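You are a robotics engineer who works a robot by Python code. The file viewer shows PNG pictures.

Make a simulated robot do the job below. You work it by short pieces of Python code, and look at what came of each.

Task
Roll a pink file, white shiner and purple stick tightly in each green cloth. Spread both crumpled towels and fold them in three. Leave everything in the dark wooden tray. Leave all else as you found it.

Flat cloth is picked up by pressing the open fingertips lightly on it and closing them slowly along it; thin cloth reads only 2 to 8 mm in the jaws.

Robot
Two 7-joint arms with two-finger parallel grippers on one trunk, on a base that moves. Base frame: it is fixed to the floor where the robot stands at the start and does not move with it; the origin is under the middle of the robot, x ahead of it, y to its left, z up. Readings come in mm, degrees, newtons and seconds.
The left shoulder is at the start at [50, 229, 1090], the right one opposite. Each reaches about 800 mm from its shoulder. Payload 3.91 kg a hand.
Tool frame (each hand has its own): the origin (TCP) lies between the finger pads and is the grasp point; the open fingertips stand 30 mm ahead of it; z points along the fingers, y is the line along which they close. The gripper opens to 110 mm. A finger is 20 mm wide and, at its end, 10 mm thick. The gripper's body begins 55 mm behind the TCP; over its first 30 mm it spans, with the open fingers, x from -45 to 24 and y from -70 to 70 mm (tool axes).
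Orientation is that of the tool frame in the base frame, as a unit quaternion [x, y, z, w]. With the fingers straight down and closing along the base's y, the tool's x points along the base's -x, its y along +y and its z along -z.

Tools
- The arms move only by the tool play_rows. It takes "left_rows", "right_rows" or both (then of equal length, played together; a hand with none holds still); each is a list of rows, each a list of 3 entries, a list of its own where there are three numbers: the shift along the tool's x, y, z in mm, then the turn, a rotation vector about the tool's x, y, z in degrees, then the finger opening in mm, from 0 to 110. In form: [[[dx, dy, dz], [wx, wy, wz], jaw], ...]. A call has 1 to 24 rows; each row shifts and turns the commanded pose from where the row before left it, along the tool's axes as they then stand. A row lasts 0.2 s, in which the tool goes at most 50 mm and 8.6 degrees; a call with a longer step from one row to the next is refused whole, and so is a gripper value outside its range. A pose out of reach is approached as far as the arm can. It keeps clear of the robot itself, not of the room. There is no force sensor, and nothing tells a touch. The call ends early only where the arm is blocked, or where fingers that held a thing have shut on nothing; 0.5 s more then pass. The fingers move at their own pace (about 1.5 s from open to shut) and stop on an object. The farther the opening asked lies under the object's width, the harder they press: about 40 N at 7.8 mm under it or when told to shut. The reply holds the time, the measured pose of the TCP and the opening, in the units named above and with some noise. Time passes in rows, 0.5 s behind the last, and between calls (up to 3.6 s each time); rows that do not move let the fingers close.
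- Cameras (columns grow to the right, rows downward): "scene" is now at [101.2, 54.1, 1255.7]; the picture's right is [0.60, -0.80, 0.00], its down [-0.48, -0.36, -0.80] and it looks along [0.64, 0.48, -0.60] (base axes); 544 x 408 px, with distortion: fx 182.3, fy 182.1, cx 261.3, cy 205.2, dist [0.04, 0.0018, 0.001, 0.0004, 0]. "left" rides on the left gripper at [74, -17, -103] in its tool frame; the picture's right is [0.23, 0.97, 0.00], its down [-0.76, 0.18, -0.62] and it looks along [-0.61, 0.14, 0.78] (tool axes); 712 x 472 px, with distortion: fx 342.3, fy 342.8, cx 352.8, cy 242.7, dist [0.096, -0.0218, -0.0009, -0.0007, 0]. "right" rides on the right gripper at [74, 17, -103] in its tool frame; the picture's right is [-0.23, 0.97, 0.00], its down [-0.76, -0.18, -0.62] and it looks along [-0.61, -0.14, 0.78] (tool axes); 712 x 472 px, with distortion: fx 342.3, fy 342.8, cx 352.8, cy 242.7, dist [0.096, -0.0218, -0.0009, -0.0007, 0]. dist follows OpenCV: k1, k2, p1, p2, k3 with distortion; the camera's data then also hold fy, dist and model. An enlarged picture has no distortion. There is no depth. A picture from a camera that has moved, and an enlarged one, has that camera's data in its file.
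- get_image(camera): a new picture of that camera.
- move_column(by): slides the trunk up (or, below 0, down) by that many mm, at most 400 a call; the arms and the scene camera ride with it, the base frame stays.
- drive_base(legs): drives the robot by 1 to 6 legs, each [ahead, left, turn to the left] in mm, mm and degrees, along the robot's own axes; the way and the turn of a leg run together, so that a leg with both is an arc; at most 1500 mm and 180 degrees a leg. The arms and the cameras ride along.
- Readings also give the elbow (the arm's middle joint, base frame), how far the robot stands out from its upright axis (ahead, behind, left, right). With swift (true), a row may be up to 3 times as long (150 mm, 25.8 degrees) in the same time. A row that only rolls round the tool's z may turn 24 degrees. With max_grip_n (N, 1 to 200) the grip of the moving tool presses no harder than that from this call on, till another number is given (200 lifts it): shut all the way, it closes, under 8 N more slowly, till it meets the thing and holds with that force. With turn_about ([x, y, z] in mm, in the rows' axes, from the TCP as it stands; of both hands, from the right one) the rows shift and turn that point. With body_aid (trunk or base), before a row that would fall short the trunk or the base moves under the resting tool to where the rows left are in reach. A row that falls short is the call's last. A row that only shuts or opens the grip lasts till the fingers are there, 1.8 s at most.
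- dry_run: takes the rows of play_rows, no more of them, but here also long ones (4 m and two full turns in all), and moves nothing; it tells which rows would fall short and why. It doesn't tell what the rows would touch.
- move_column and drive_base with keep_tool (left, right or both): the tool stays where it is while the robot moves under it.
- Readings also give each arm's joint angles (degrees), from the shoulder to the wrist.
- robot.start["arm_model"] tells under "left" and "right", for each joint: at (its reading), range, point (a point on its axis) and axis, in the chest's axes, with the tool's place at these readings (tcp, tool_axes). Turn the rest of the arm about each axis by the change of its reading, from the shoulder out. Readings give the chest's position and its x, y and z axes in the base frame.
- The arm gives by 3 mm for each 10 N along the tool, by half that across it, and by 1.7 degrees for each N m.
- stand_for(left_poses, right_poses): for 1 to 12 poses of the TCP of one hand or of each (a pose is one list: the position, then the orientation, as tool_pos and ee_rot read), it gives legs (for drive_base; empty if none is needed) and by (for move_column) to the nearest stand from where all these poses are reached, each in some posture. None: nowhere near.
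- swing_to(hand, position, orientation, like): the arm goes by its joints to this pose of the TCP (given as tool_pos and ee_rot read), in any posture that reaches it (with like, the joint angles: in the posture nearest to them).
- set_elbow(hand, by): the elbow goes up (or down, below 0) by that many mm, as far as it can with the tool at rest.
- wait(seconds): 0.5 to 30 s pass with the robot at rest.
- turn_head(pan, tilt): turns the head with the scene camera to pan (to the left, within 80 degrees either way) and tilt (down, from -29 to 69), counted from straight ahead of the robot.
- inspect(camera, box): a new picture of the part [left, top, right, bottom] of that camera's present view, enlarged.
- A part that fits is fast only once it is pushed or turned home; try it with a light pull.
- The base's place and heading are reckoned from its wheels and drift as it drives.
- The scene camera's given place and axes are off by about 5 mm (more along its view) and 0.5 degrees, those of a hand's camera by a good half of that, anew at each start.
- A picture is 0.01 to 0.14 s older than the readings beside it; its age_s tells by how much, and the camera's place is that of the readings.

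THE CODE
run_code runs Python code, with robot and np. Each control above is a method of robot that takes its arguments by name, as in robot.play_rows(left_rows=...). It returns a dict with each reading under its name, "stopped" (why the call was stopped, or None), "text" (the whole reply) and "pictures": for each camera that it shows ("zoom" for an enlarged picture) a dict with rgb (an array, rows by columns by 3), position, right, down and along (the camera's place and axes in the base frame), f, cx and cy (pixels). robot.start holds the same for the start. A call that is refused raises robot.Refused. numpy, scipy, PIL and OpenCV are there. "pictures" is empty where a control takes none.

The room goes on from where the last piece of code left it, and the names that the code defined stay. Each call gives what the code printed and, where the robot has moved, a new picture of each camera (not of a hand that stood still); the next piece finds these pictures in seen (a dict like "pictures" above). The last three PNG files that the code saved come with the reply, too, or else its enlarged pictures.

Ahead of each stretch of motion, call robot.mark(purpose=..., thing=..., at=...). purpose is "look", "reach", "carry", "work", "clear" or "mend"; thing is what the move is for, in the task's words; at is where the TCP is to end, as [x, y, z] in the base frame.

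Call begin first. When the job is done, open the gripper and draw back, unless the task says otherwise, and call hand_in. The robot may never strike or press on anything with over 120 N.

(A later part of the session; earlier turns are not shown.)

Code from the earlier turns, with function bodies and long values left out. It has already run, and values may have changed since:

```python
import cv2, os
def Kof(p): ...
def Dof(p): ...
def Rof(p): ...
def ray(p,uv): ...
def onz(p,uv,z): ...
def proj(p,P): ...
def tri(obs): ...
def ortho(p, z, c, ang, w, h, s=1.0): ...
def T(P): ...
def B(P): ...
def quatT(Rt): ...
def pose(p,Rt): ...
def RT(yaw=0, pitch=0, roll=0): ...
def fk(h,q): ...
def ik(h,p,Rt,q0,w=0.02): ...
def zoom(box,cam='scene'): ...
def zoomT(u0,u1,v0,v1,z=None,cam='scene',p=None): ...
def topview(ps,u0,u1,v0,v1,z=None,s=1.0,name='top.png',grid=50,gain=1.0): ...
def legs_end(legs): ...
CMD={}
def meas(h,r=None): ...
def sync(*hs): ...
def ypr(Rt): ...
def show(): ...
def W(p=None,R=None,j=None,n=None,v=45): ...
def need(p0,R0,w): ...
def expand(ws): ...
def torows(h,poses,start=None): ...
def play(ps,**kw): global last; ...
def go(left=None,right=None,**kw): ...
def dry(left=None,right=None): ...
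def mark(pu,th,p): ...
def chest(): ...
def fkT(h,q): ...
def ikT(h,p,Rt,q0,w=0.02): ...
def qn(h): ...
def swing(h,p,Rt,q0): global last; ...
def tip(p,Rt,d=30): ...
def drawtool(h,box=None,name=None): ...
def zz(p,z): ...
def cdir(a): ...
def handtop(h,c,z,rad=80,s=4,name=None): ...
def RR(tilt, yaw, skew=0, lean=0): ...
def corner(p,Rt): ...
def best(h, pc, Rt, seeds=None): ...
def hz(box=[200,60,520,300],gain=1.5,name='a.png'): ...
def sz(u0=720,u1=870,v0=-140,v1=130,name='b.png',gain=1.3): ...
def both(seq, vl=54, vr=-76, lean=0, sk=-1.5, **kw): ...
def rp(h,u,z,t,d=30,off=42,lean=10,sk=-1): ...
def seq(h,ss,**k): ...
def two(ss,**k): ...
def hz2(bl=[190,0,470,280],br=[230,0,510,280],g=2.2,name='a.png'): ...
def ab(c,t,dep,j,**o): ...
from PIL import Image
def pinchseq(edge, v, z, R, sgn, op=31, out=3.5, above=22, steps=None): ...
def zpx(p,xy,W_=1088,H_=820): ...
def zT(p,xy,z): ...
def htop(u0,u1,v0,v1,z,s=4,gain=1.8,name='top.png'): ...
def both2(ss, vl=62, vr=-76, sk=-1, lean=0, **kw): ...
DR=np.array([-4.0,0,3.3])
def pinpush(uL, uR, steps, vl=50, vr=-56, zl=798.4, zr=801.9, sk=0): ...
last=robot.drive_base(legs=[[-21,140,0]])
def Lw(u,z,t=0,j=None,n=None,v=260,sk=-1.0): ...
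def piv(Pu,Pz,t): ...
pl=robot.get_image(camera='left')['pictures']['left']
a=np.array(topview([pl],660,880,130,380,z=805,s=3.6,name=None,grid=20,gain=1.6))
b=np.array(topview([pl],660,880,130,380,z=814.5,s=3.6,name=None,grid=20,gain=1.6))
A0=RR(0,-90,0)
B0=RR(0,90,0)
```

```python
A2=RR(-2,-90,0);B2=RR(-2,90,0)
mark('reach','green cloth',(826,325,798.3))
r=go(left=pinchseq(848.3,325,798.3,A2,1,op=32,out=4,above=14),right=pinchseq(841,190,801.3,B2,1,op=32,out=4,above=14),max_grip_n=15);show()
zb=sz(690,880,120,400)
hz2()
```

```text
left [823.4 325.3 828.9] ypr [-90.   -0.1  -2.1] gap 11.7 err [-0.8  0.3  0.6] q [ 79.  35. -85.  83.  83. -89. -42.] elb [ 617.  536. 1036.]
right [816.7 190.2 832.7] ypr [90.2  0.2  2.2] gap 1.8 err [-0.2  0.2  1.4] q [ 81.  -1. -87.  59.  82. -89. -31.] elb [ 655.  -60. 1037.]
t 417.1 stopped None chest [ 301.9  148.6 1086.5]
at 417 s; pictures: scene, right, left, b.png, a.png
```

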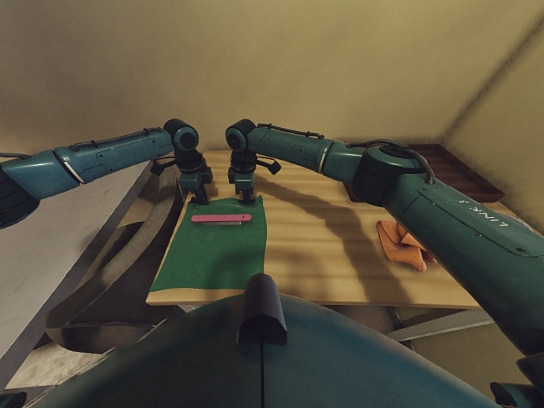

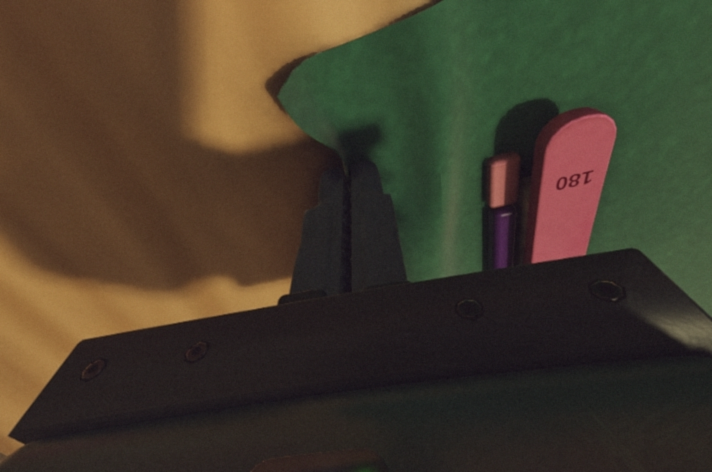

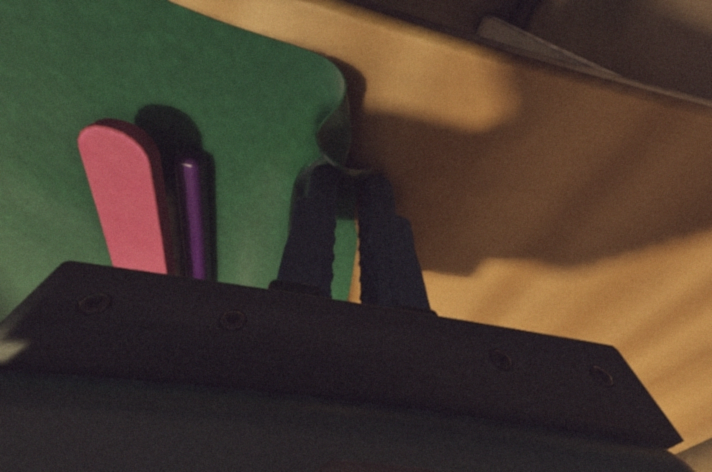

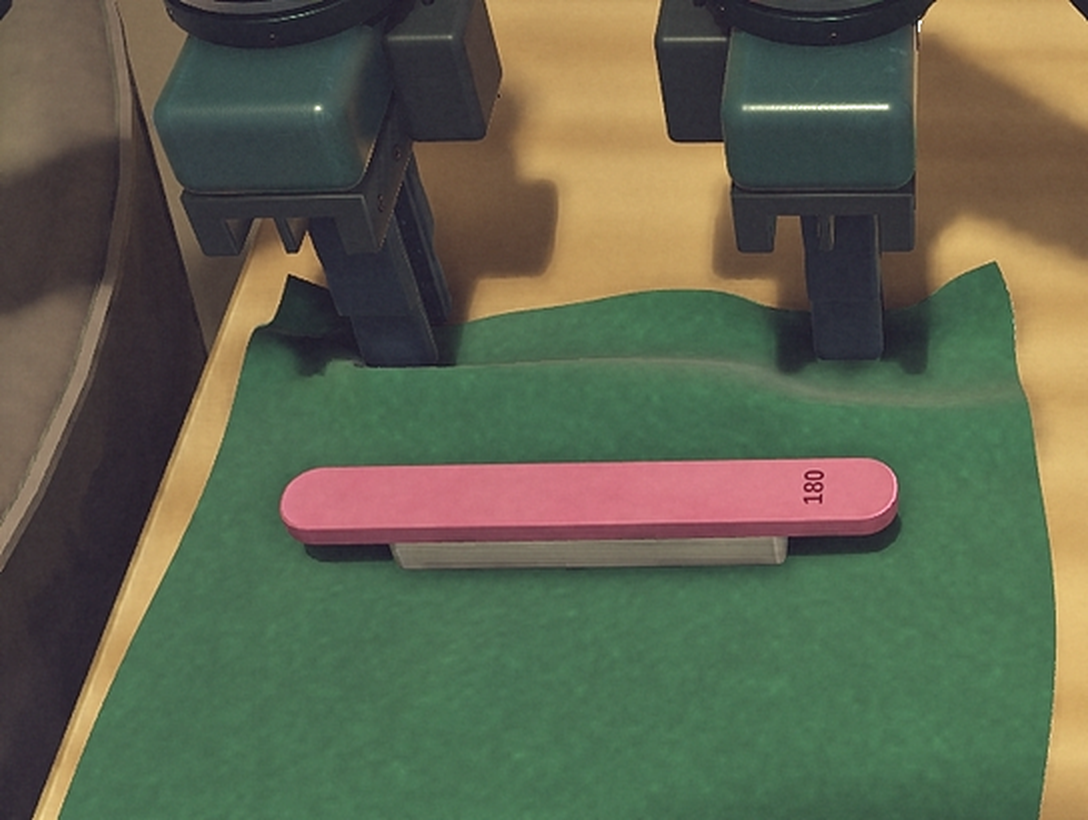

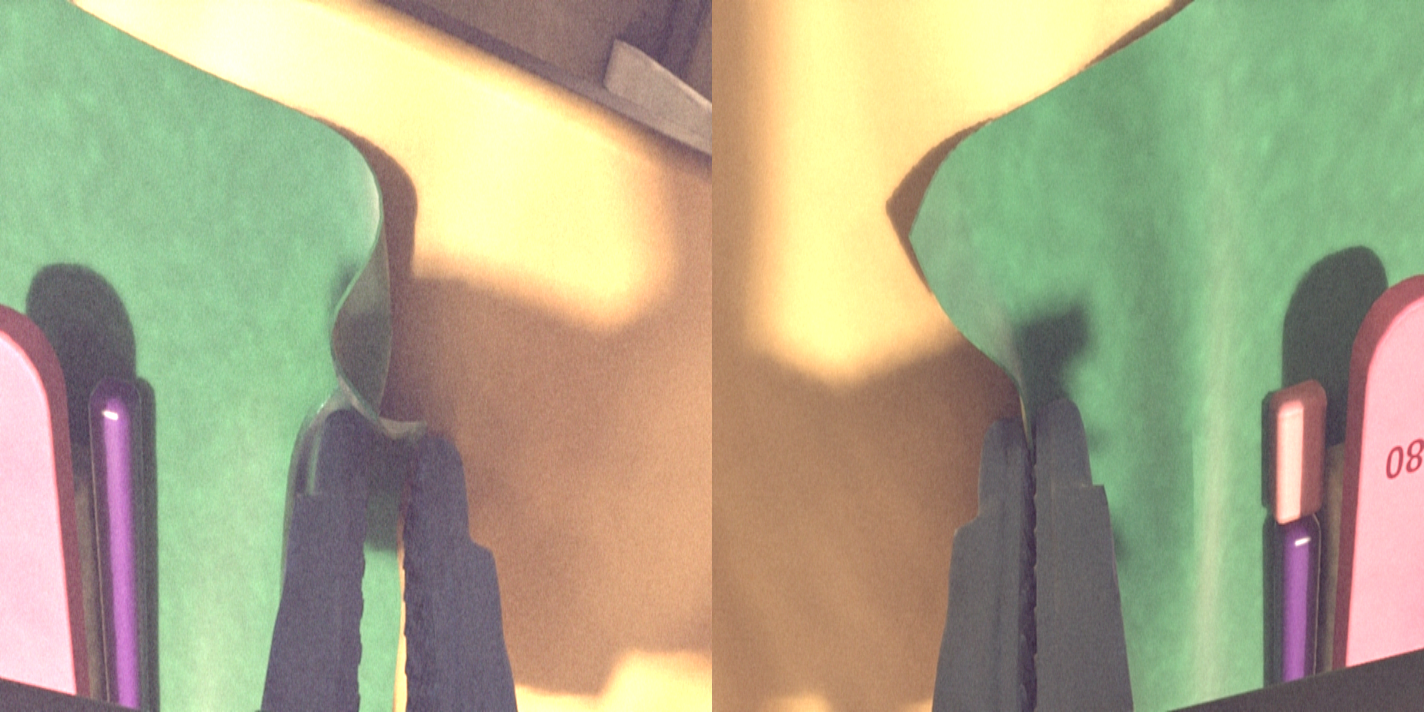

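```python
mark('work','green cloth',(832,325,806))
def tp(h): 
    p,R=CMD[h];return p+30*R[:,2]
print(tp('left'),tp('right'))
r=both2([((827,802),(824,802),0,0,1),((832,807),(829,807),0,0,2)],vl=325,vr=190,sk=0);show()
zb=sz(690,880,120,400)
hz2()
```

```text
[823.1 325.  798.3] [815.8 190.  801.3]
left [832.  325.9 837.6] ypr [-90.    0.1  -0.1] gap 11.7 err [0.  0.9 0.6] q [ 79.  35. -85.  83.  82. -88. -42.] elb [ 617.  536. 1040.]
right [824.7 190.4 840.3] ypr [90.2  0.2  0.2] gap 1.8 err [-0.3  0.4  0. ] q [ 82.  -1. -87.  59.  82. -88. -31.] elb [ 656.  -59. 1042.]
t 418.1 stopped None chest [ 302.3  148.6 1086.5]
at 418 s; pictures: scene, right, left, b.png, a.png
```

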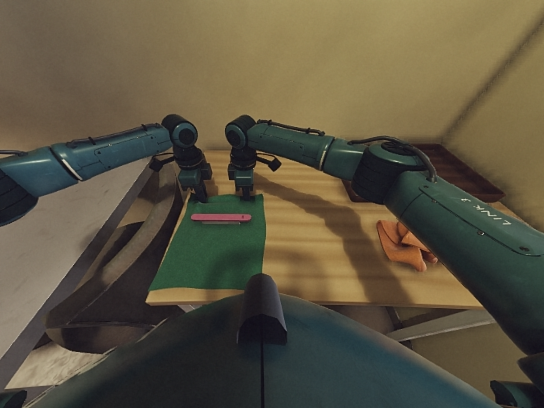

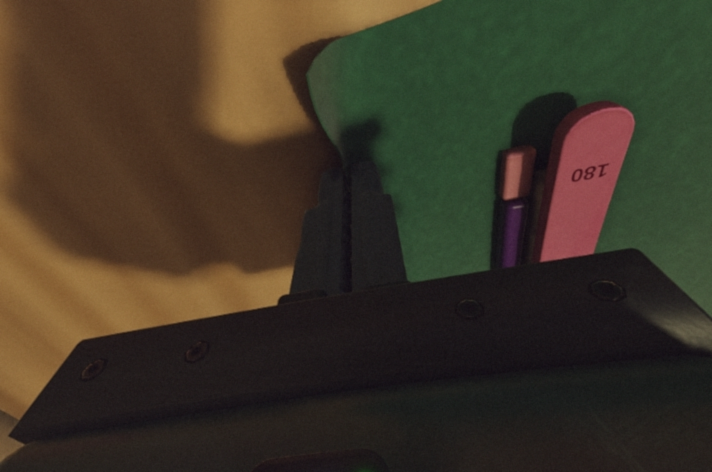

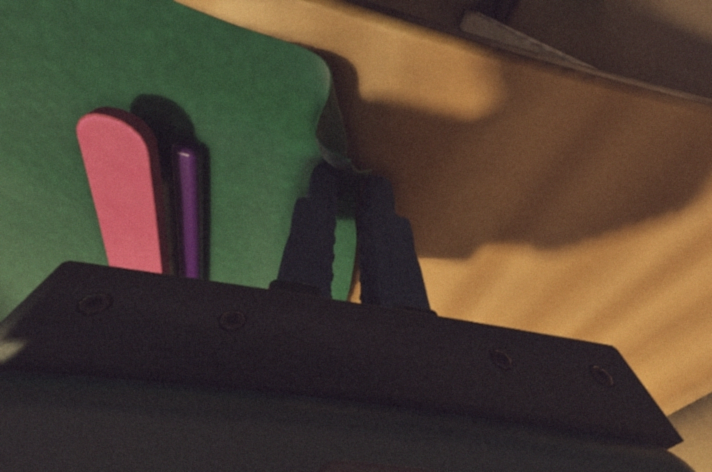

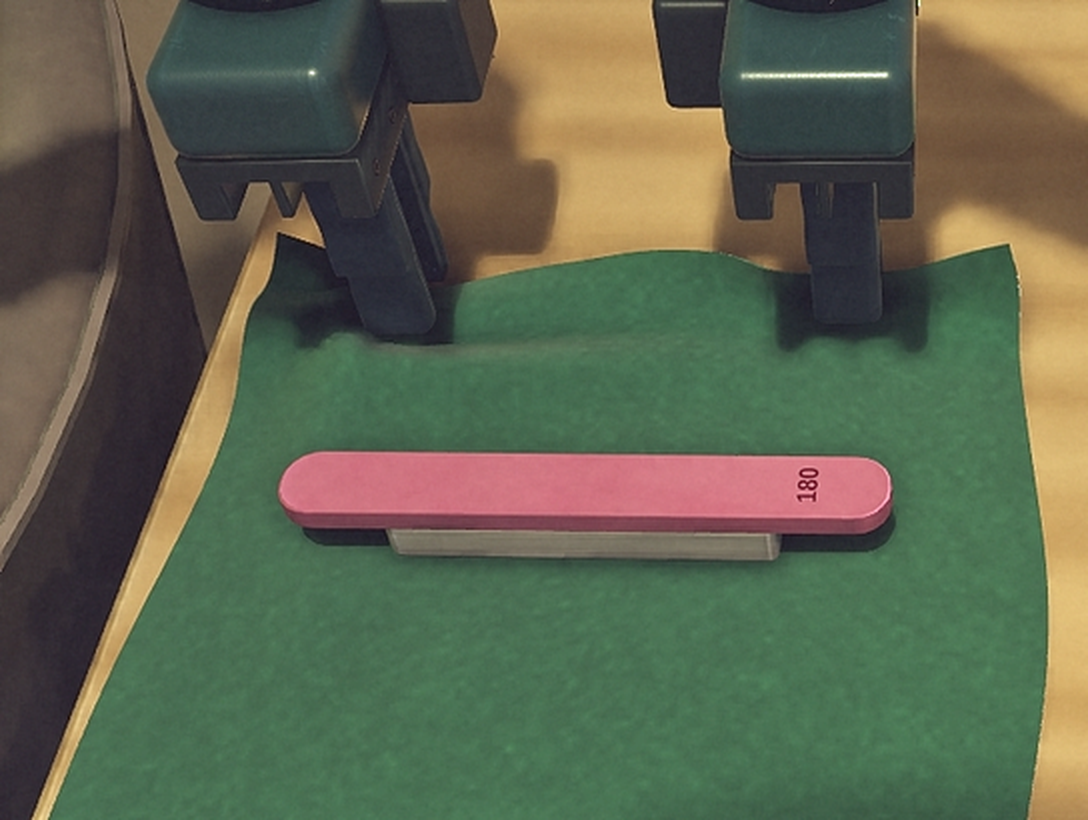

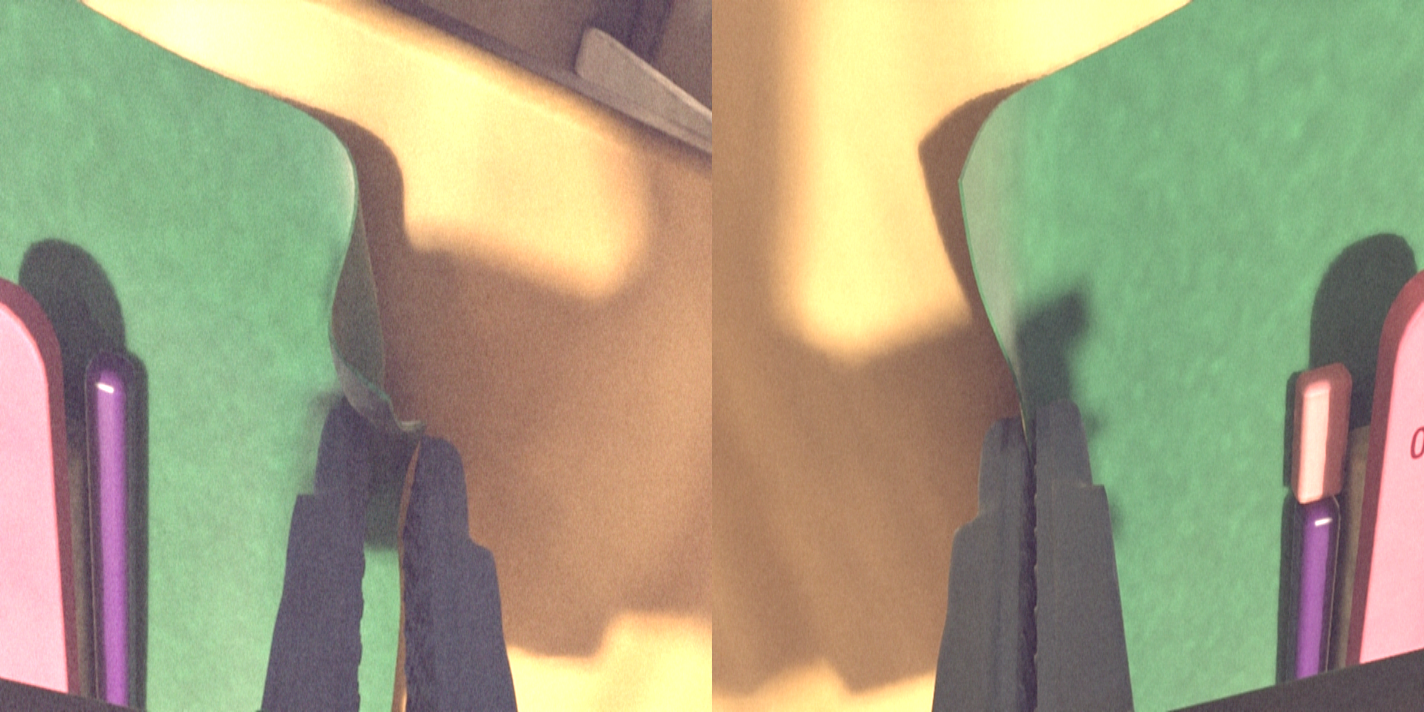

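```python
z1=zoom([270,110,400,240],'left')
Image.fromarray((255*np.clip(cv2.resize(z1['rgb'],(800,800))/255.*3,0,1)**0.75).astype('u1')).save('a.png')
zb=sz(770,860,260,400,gain=1.6)
htop(700,890,130,386,805,s=4)
```

```text
at 418 s; pictures: a.png, b.png, top.png
```

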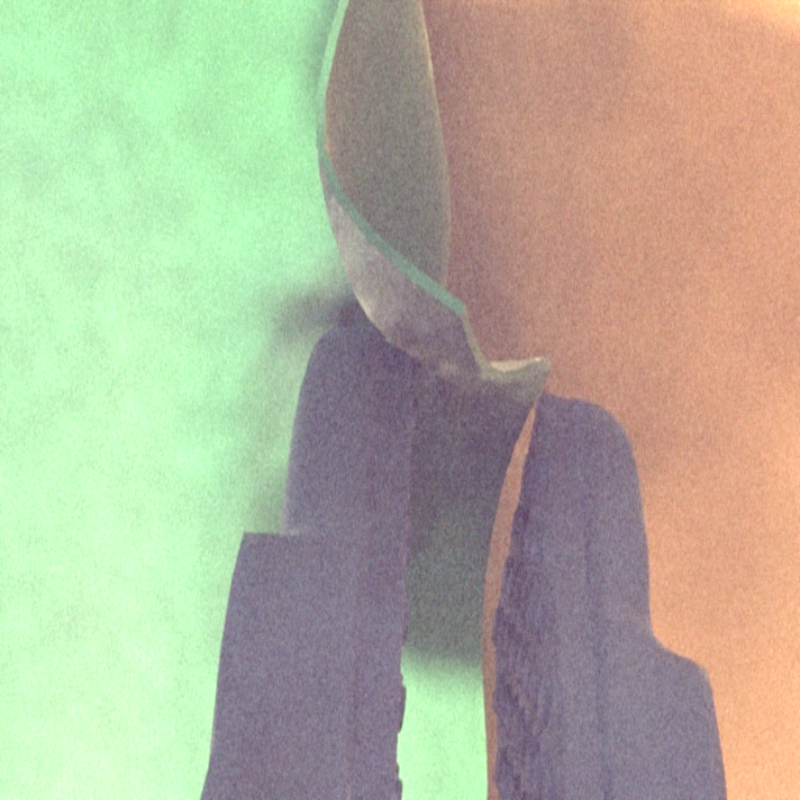

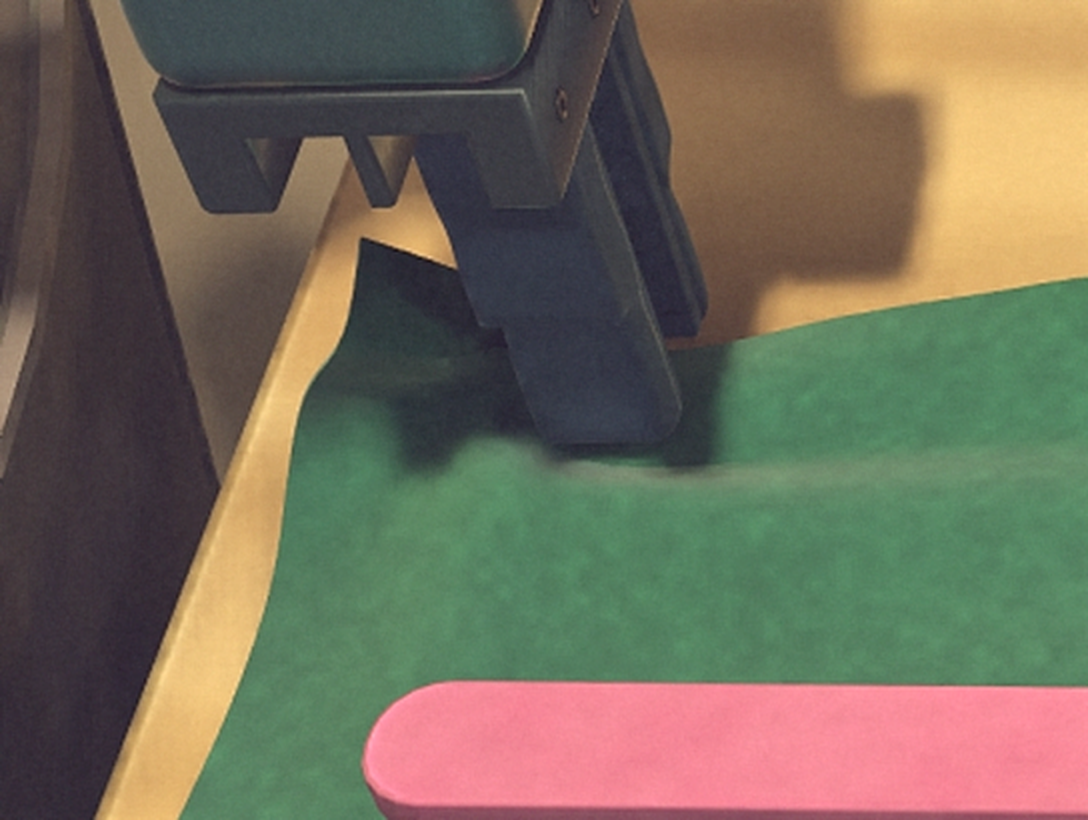

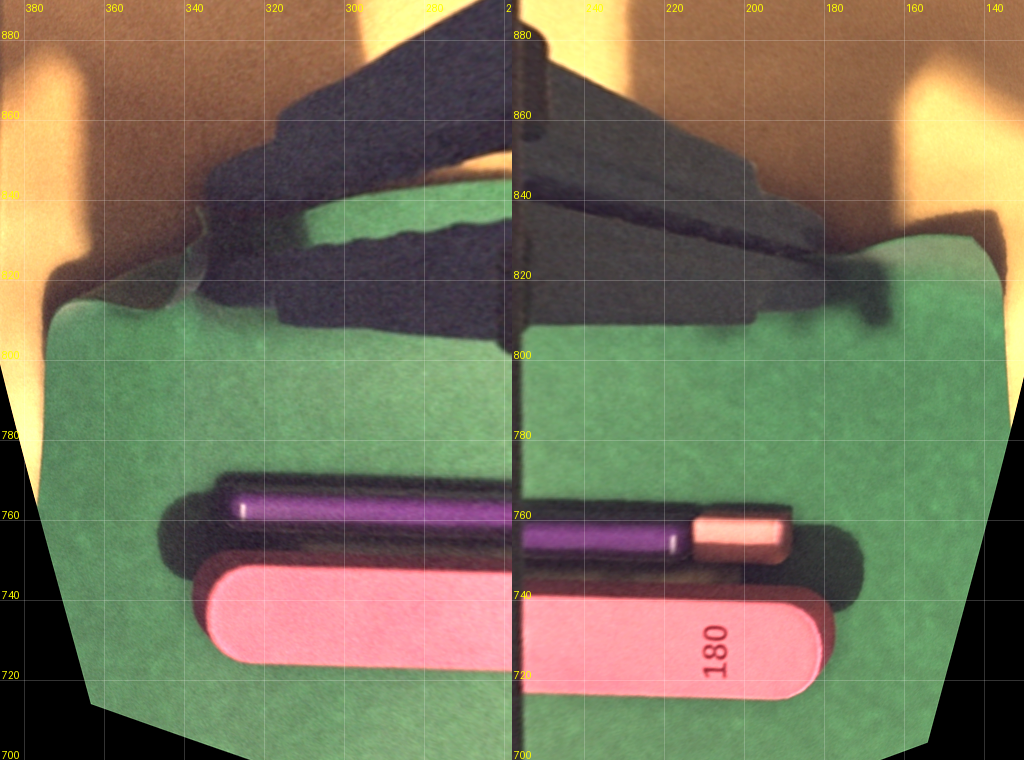

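```python
mark('mend','green cloth',(840,322,818))
r=go(left=[Lw(832,802,0,18,1,v=325,sk=0),Lw(838,801.5,0,24,1,v=325,sk=0),Lw(846,803,0,30,1,v=324,sk=0),Lw(843,818,0,34,2,v=322,sk=0)]);show()
zb=sz(690,880,120,400)
hz2()
htop(700,890,130,386,799.5,s=4)
```

```text
left [842.6 322.7 847.6] ypr [-89.9   0.1  -0.1] gap 33.8 err [-0.4  0.7 -0.4] q [ 80.  33. -84.  80.  82. -90. -43.] elb [ 624.  528. 1043.]
right [824.8 190.2 840. ] ypr [90.2  0.2  0.2] gap 1.8 err [-0.2  0.2 -0.3] q [ 82.  -1. -87.  59.  82. -88. -31.] elb [ 656.  -59. 1042.]
t 419.5 stopped None chest [ 302.4  148.7 1086.5]
at 419 s; pictures: scene, left, b.png, a.png, top.png
```

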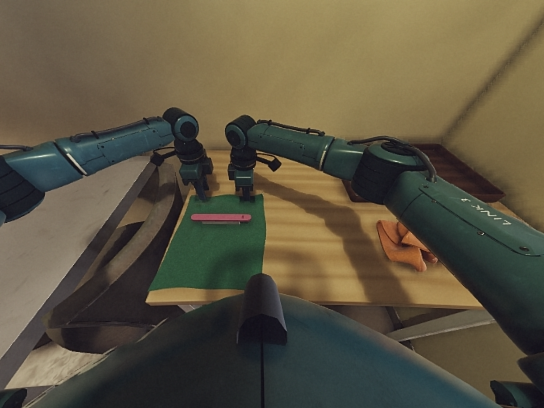

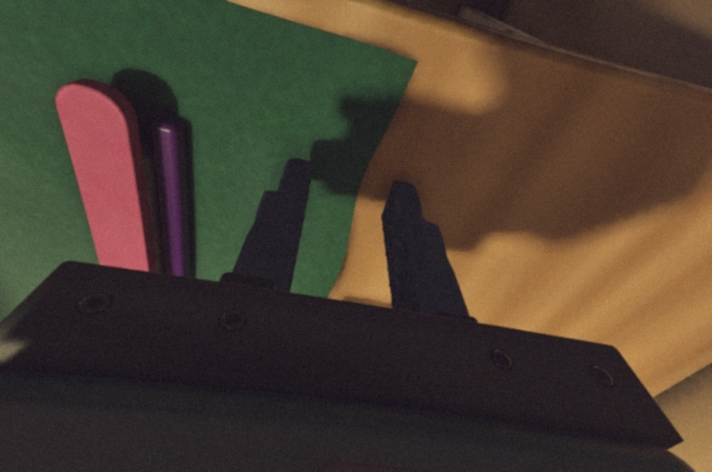

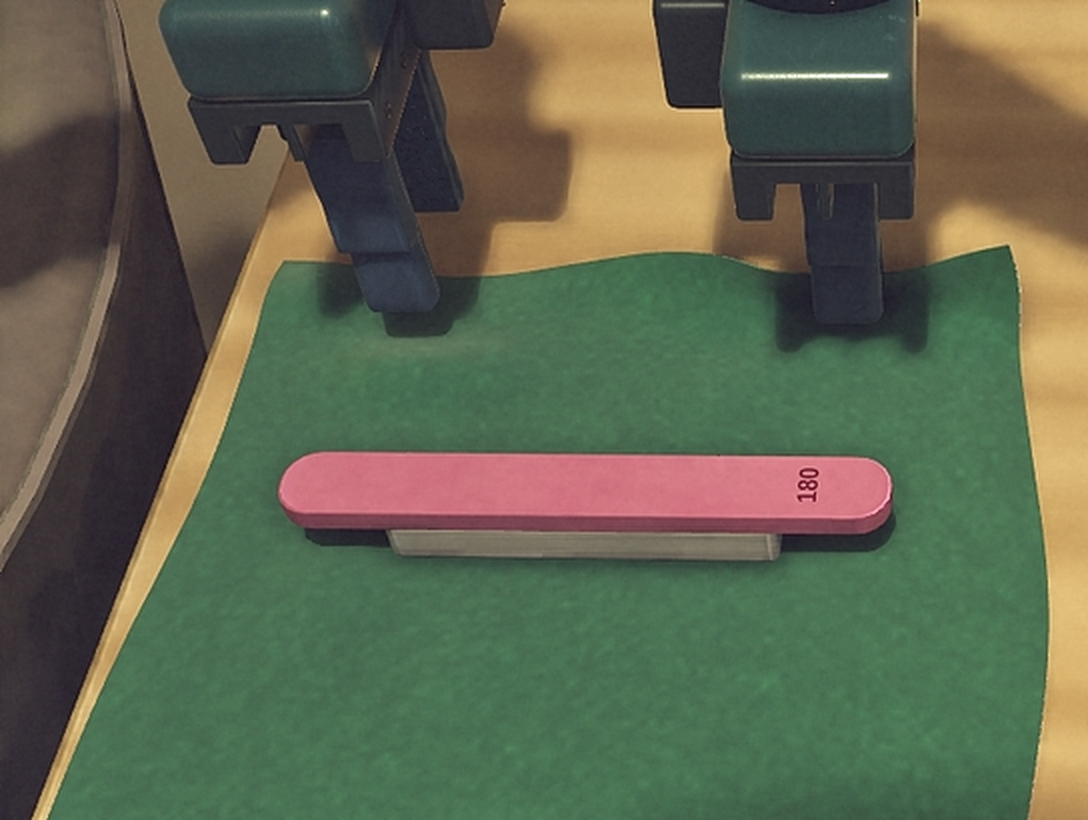

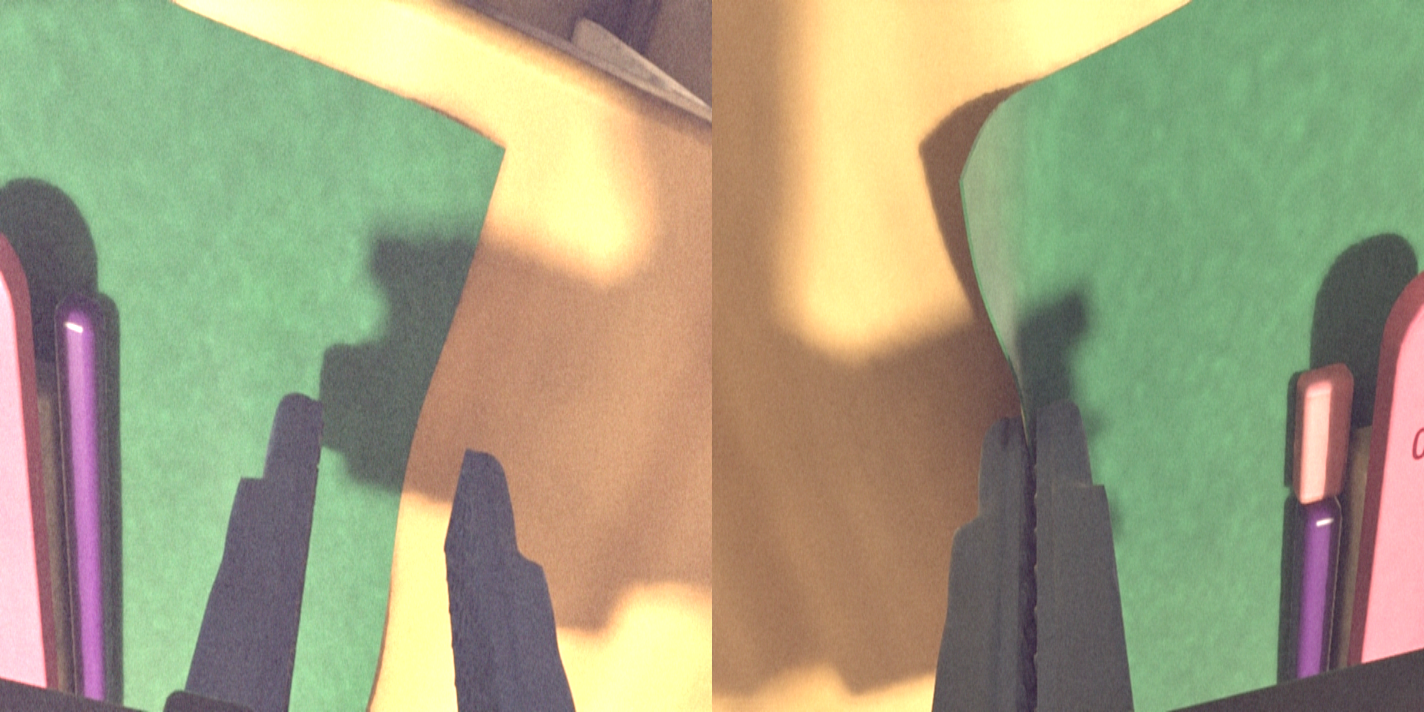

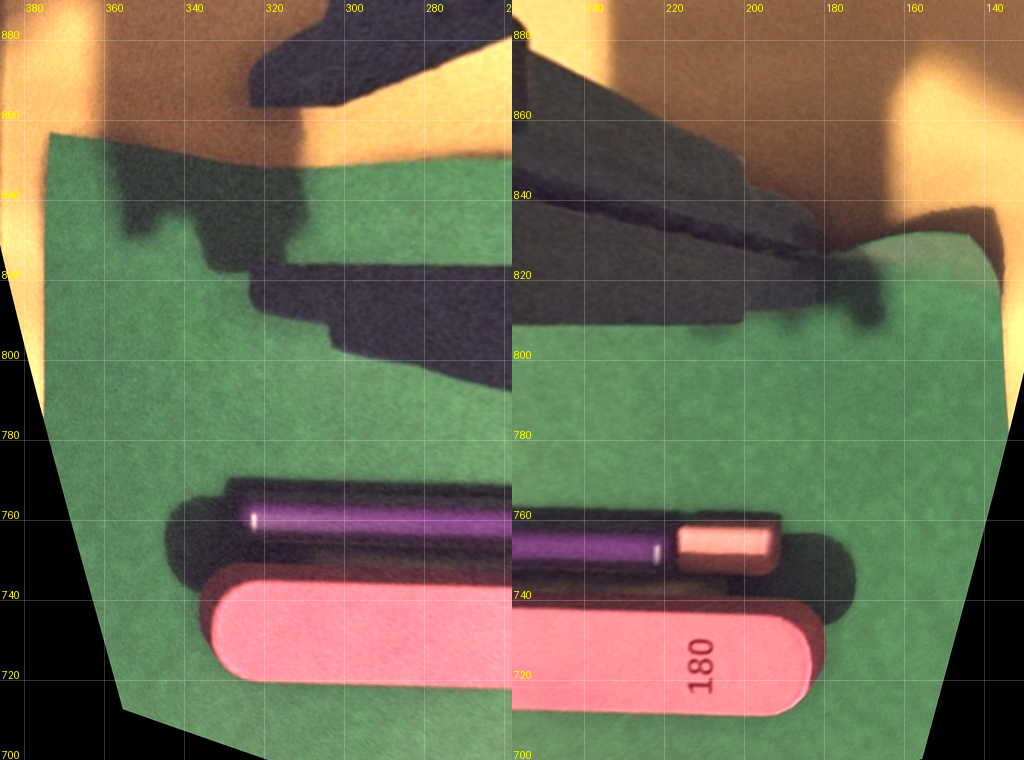

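```python
A1=RR(-1,-90,1)
mark('mend','green cloth',(826,331,797.7))
r=go(left=pinchseq(850,331,797.6,A1,1,op=32,out=4,above=10),max_grip_n=15);show()
zb=sz(690,880,120,400)
hz2()
```

```text
left [824.7 329.6 831.8] ypr [-89.1   0.2  -0.7] gap 5.5 err [-0.6 -1.4  4.2] q [ 78.  36. -84.  84.  81. -88. -41.] elb [ 613.  541. 1035.]
right [824.5 190.  840.4] ypr [90.2  0.3  0.2] gap 1.8 err [-0.5  0.   0.1] q [ 82.  -1. -87.  59.  82. -88. -31.] elb [ 656.  -59. 1042.]
t 422.6 stopped None chest [ 301.8  148.3 1086.6]
at 423 s; pictures: scene, left, b.png, a.png
```

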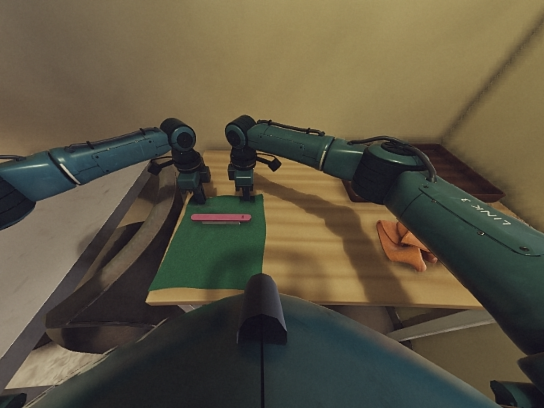

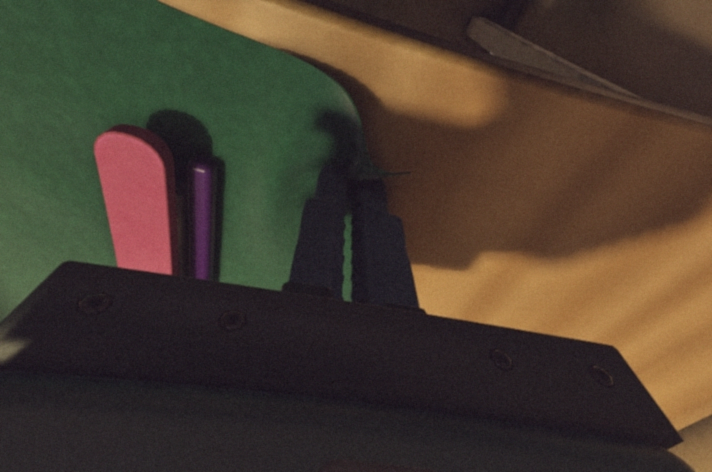

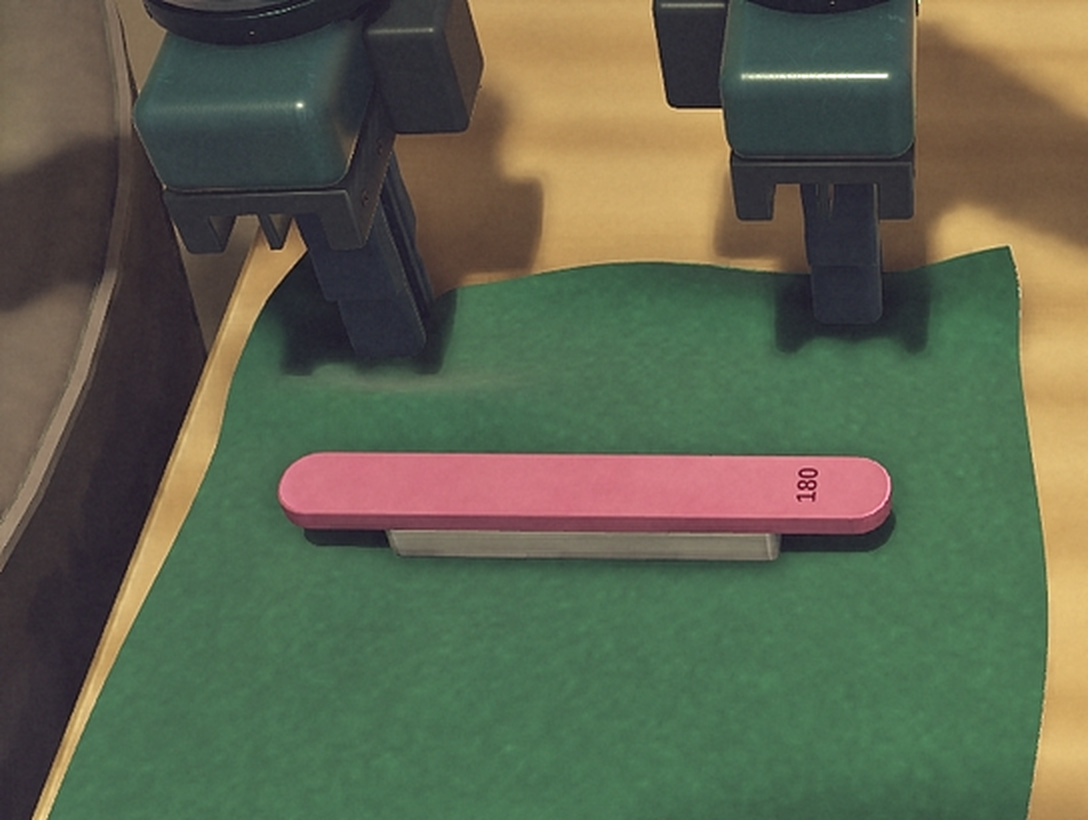

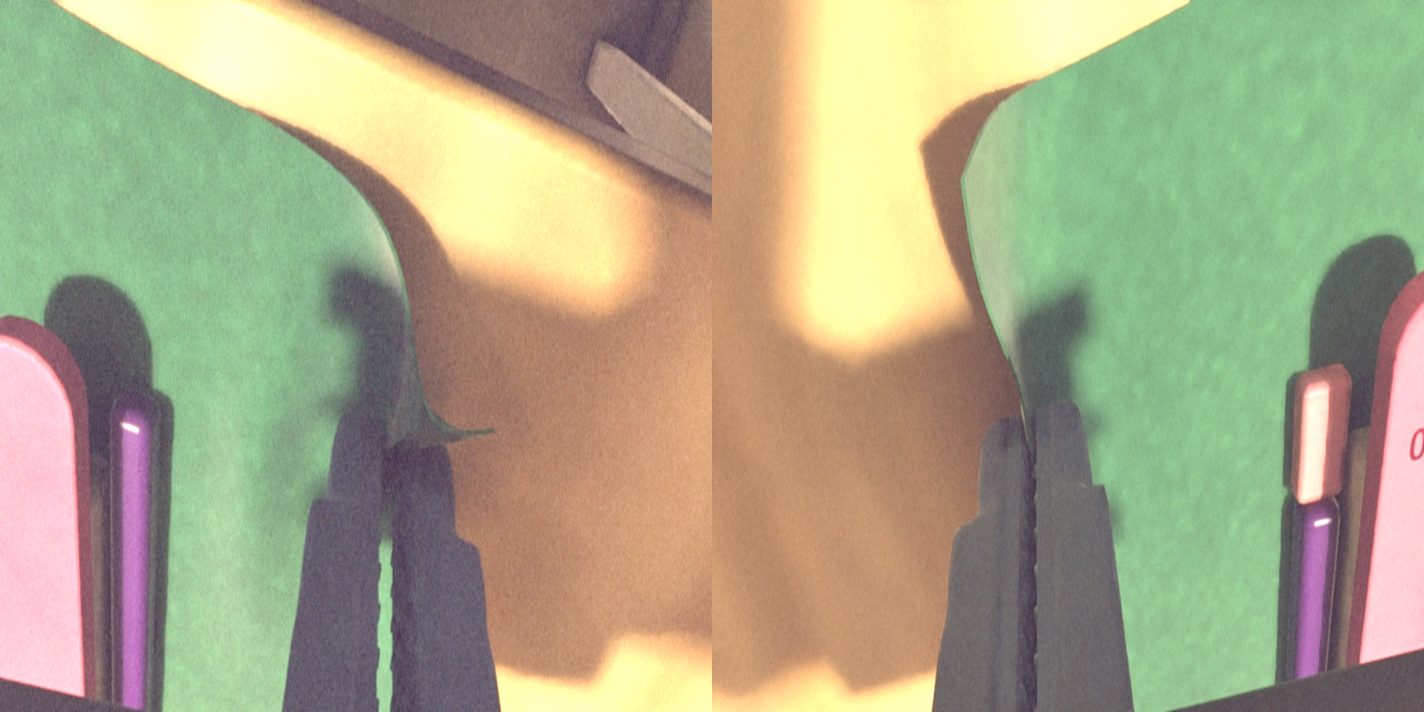

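```python
mark('work','green cloth',(833,331,807))
r=go(left=[Lw(827,804,0,0,1,v=331,sk=0),Lw(833,807,0,0,2,v=331,sk=0)]);show()
zb=sz(690,880,120,400)
z1=zoom([270,110,420,260],'left')
Image.fromarray((255*np.clip(cv2.resize(z1['rgb'],(800,800))/255.*3,0,1)**0.75).astype('u1')).save('a.png')
htop(700,890,130,386,805,s=4)
```

```text
left [832.2 330.8 837.2] ypr [-90.   -0.2  -0.2] gap 1.8 err [-0.8 -0.2  0.2] q [ 79.  36. -84.  83.  81. -89. -42.] elb [ 616.  538. 1037.]
right [824.7 190.4 840.2] ypr [90.2  0.3  0.2] gap 1.8 err [-0.3  0.4 -0.1] q [ 82.  -1. -87.  59.  82. -88. -31.] elb [ 656.  -59. 1042.]
t 423.6 stopped None chest [ 302.2  148.6 1086.5]
at 424 s; pictures: scene, left, b.png, a.png, top.png
```

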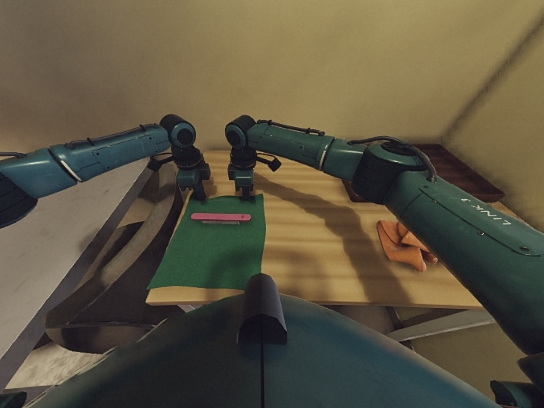

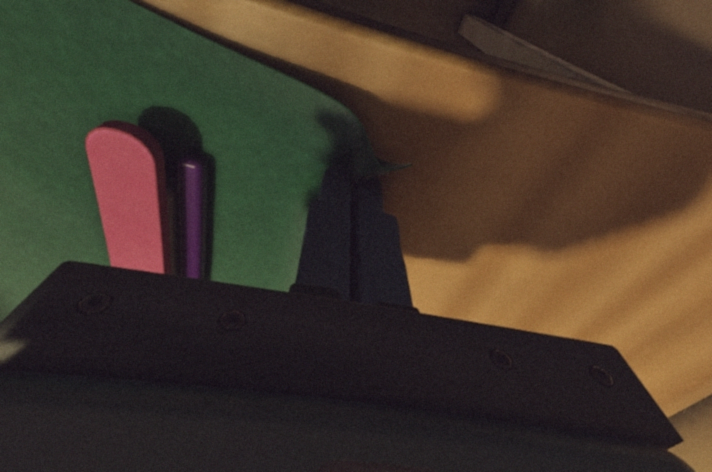

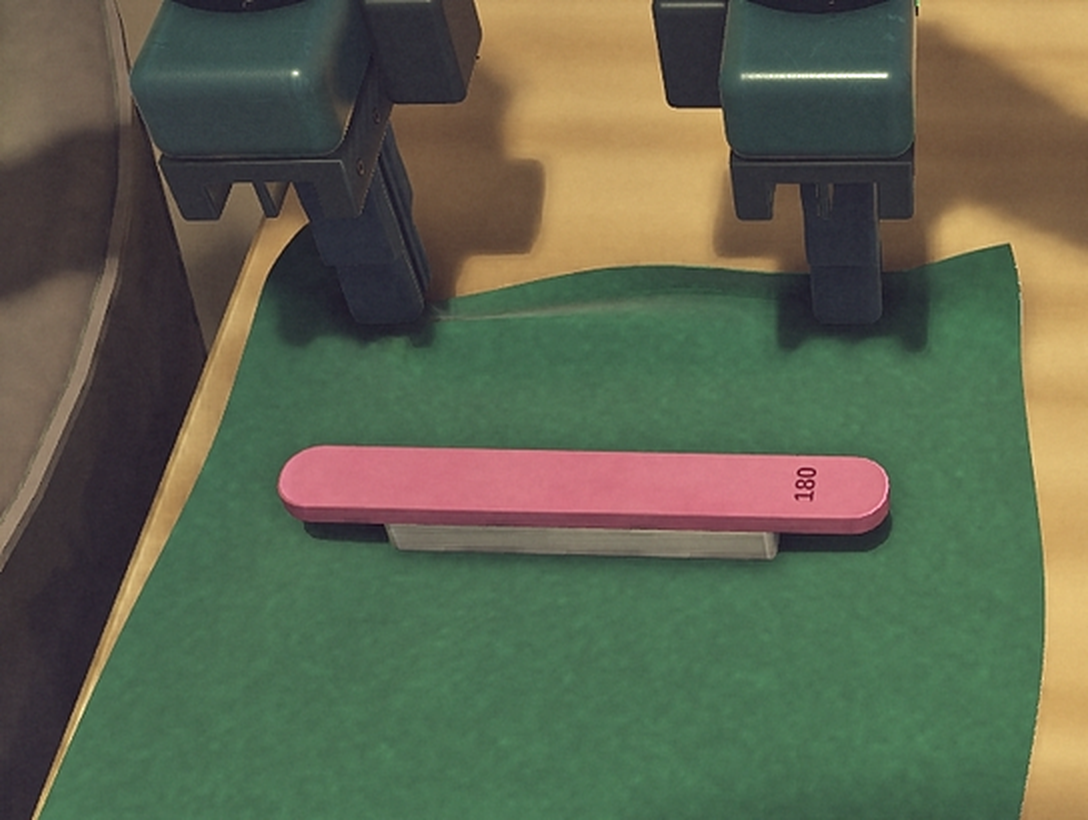

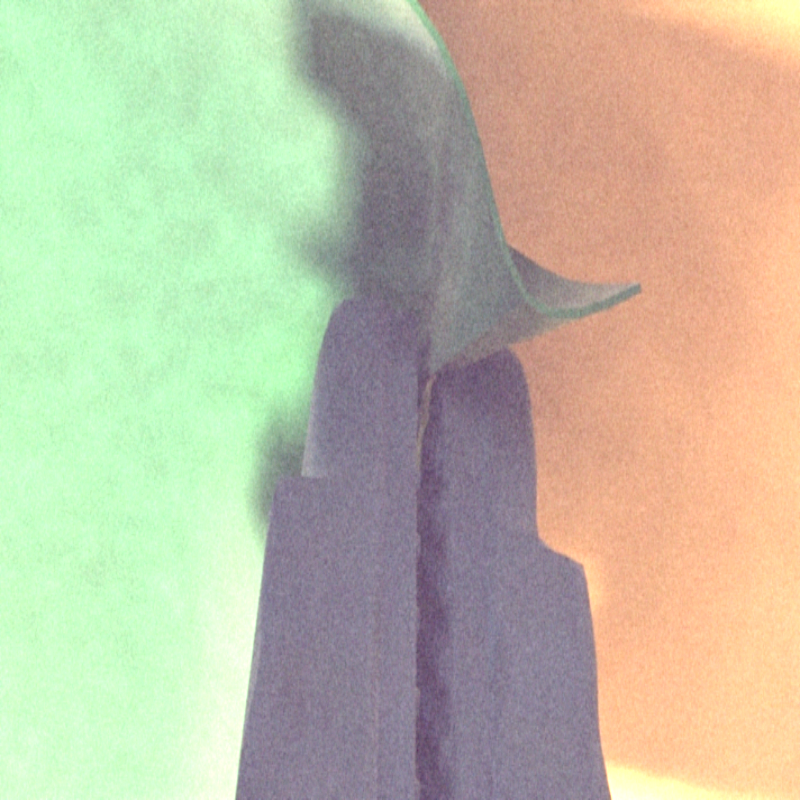

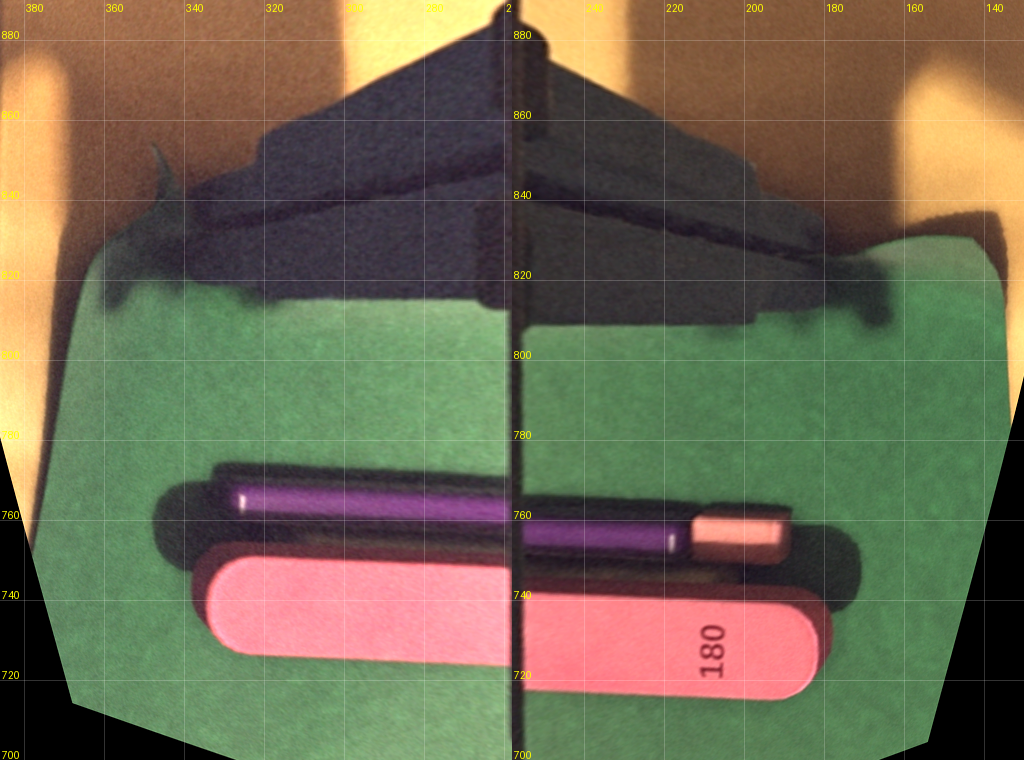

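```python
RL,RRt=770,764.3
mark('work','green cloth',(734,331,821))
seq=[(56,818,6),(45,834,14),(29,846,22),(12,851,30),(-3,848,38),(-15,842,45),(-23,836,48),(-30,829,50),(-36,822,50)]
r=both2([((RL+x,z),(RRt+x+ (1 if x>10 else 0),z),t,0,2 if i in(0,1,2,3) else 1) for i,(x,z,t) in enumerate(seq)],vl=331,vr=190,sk=-2);show()
zb=sz(690,880,120,400)
hz2([200,40,520,360],[190,40,510,360])
```

```text
left [710.5 331.8 844. ] ypr [-92.2   0.3  50.1] gap 1.8 err [-0.5 -0.   2.7] q [ 66.  59. -96. 140.  11. -79.   0.] elb [ 518.  631. 1011.]
right [700.8 191.3 844.7] ypr [ 87.9   0.2 -49.9] gap 1.8 err [-0.5  0.5  0.1] q [  85.    1. -110.  114.   34.  -99.   30.] elb [ 658.  -73. 1054.]
t 426.6 stopped None chest [ 302.   148.7 1085.9]
at 427 s; pictures: scene, right, left, b.png, a.png
```

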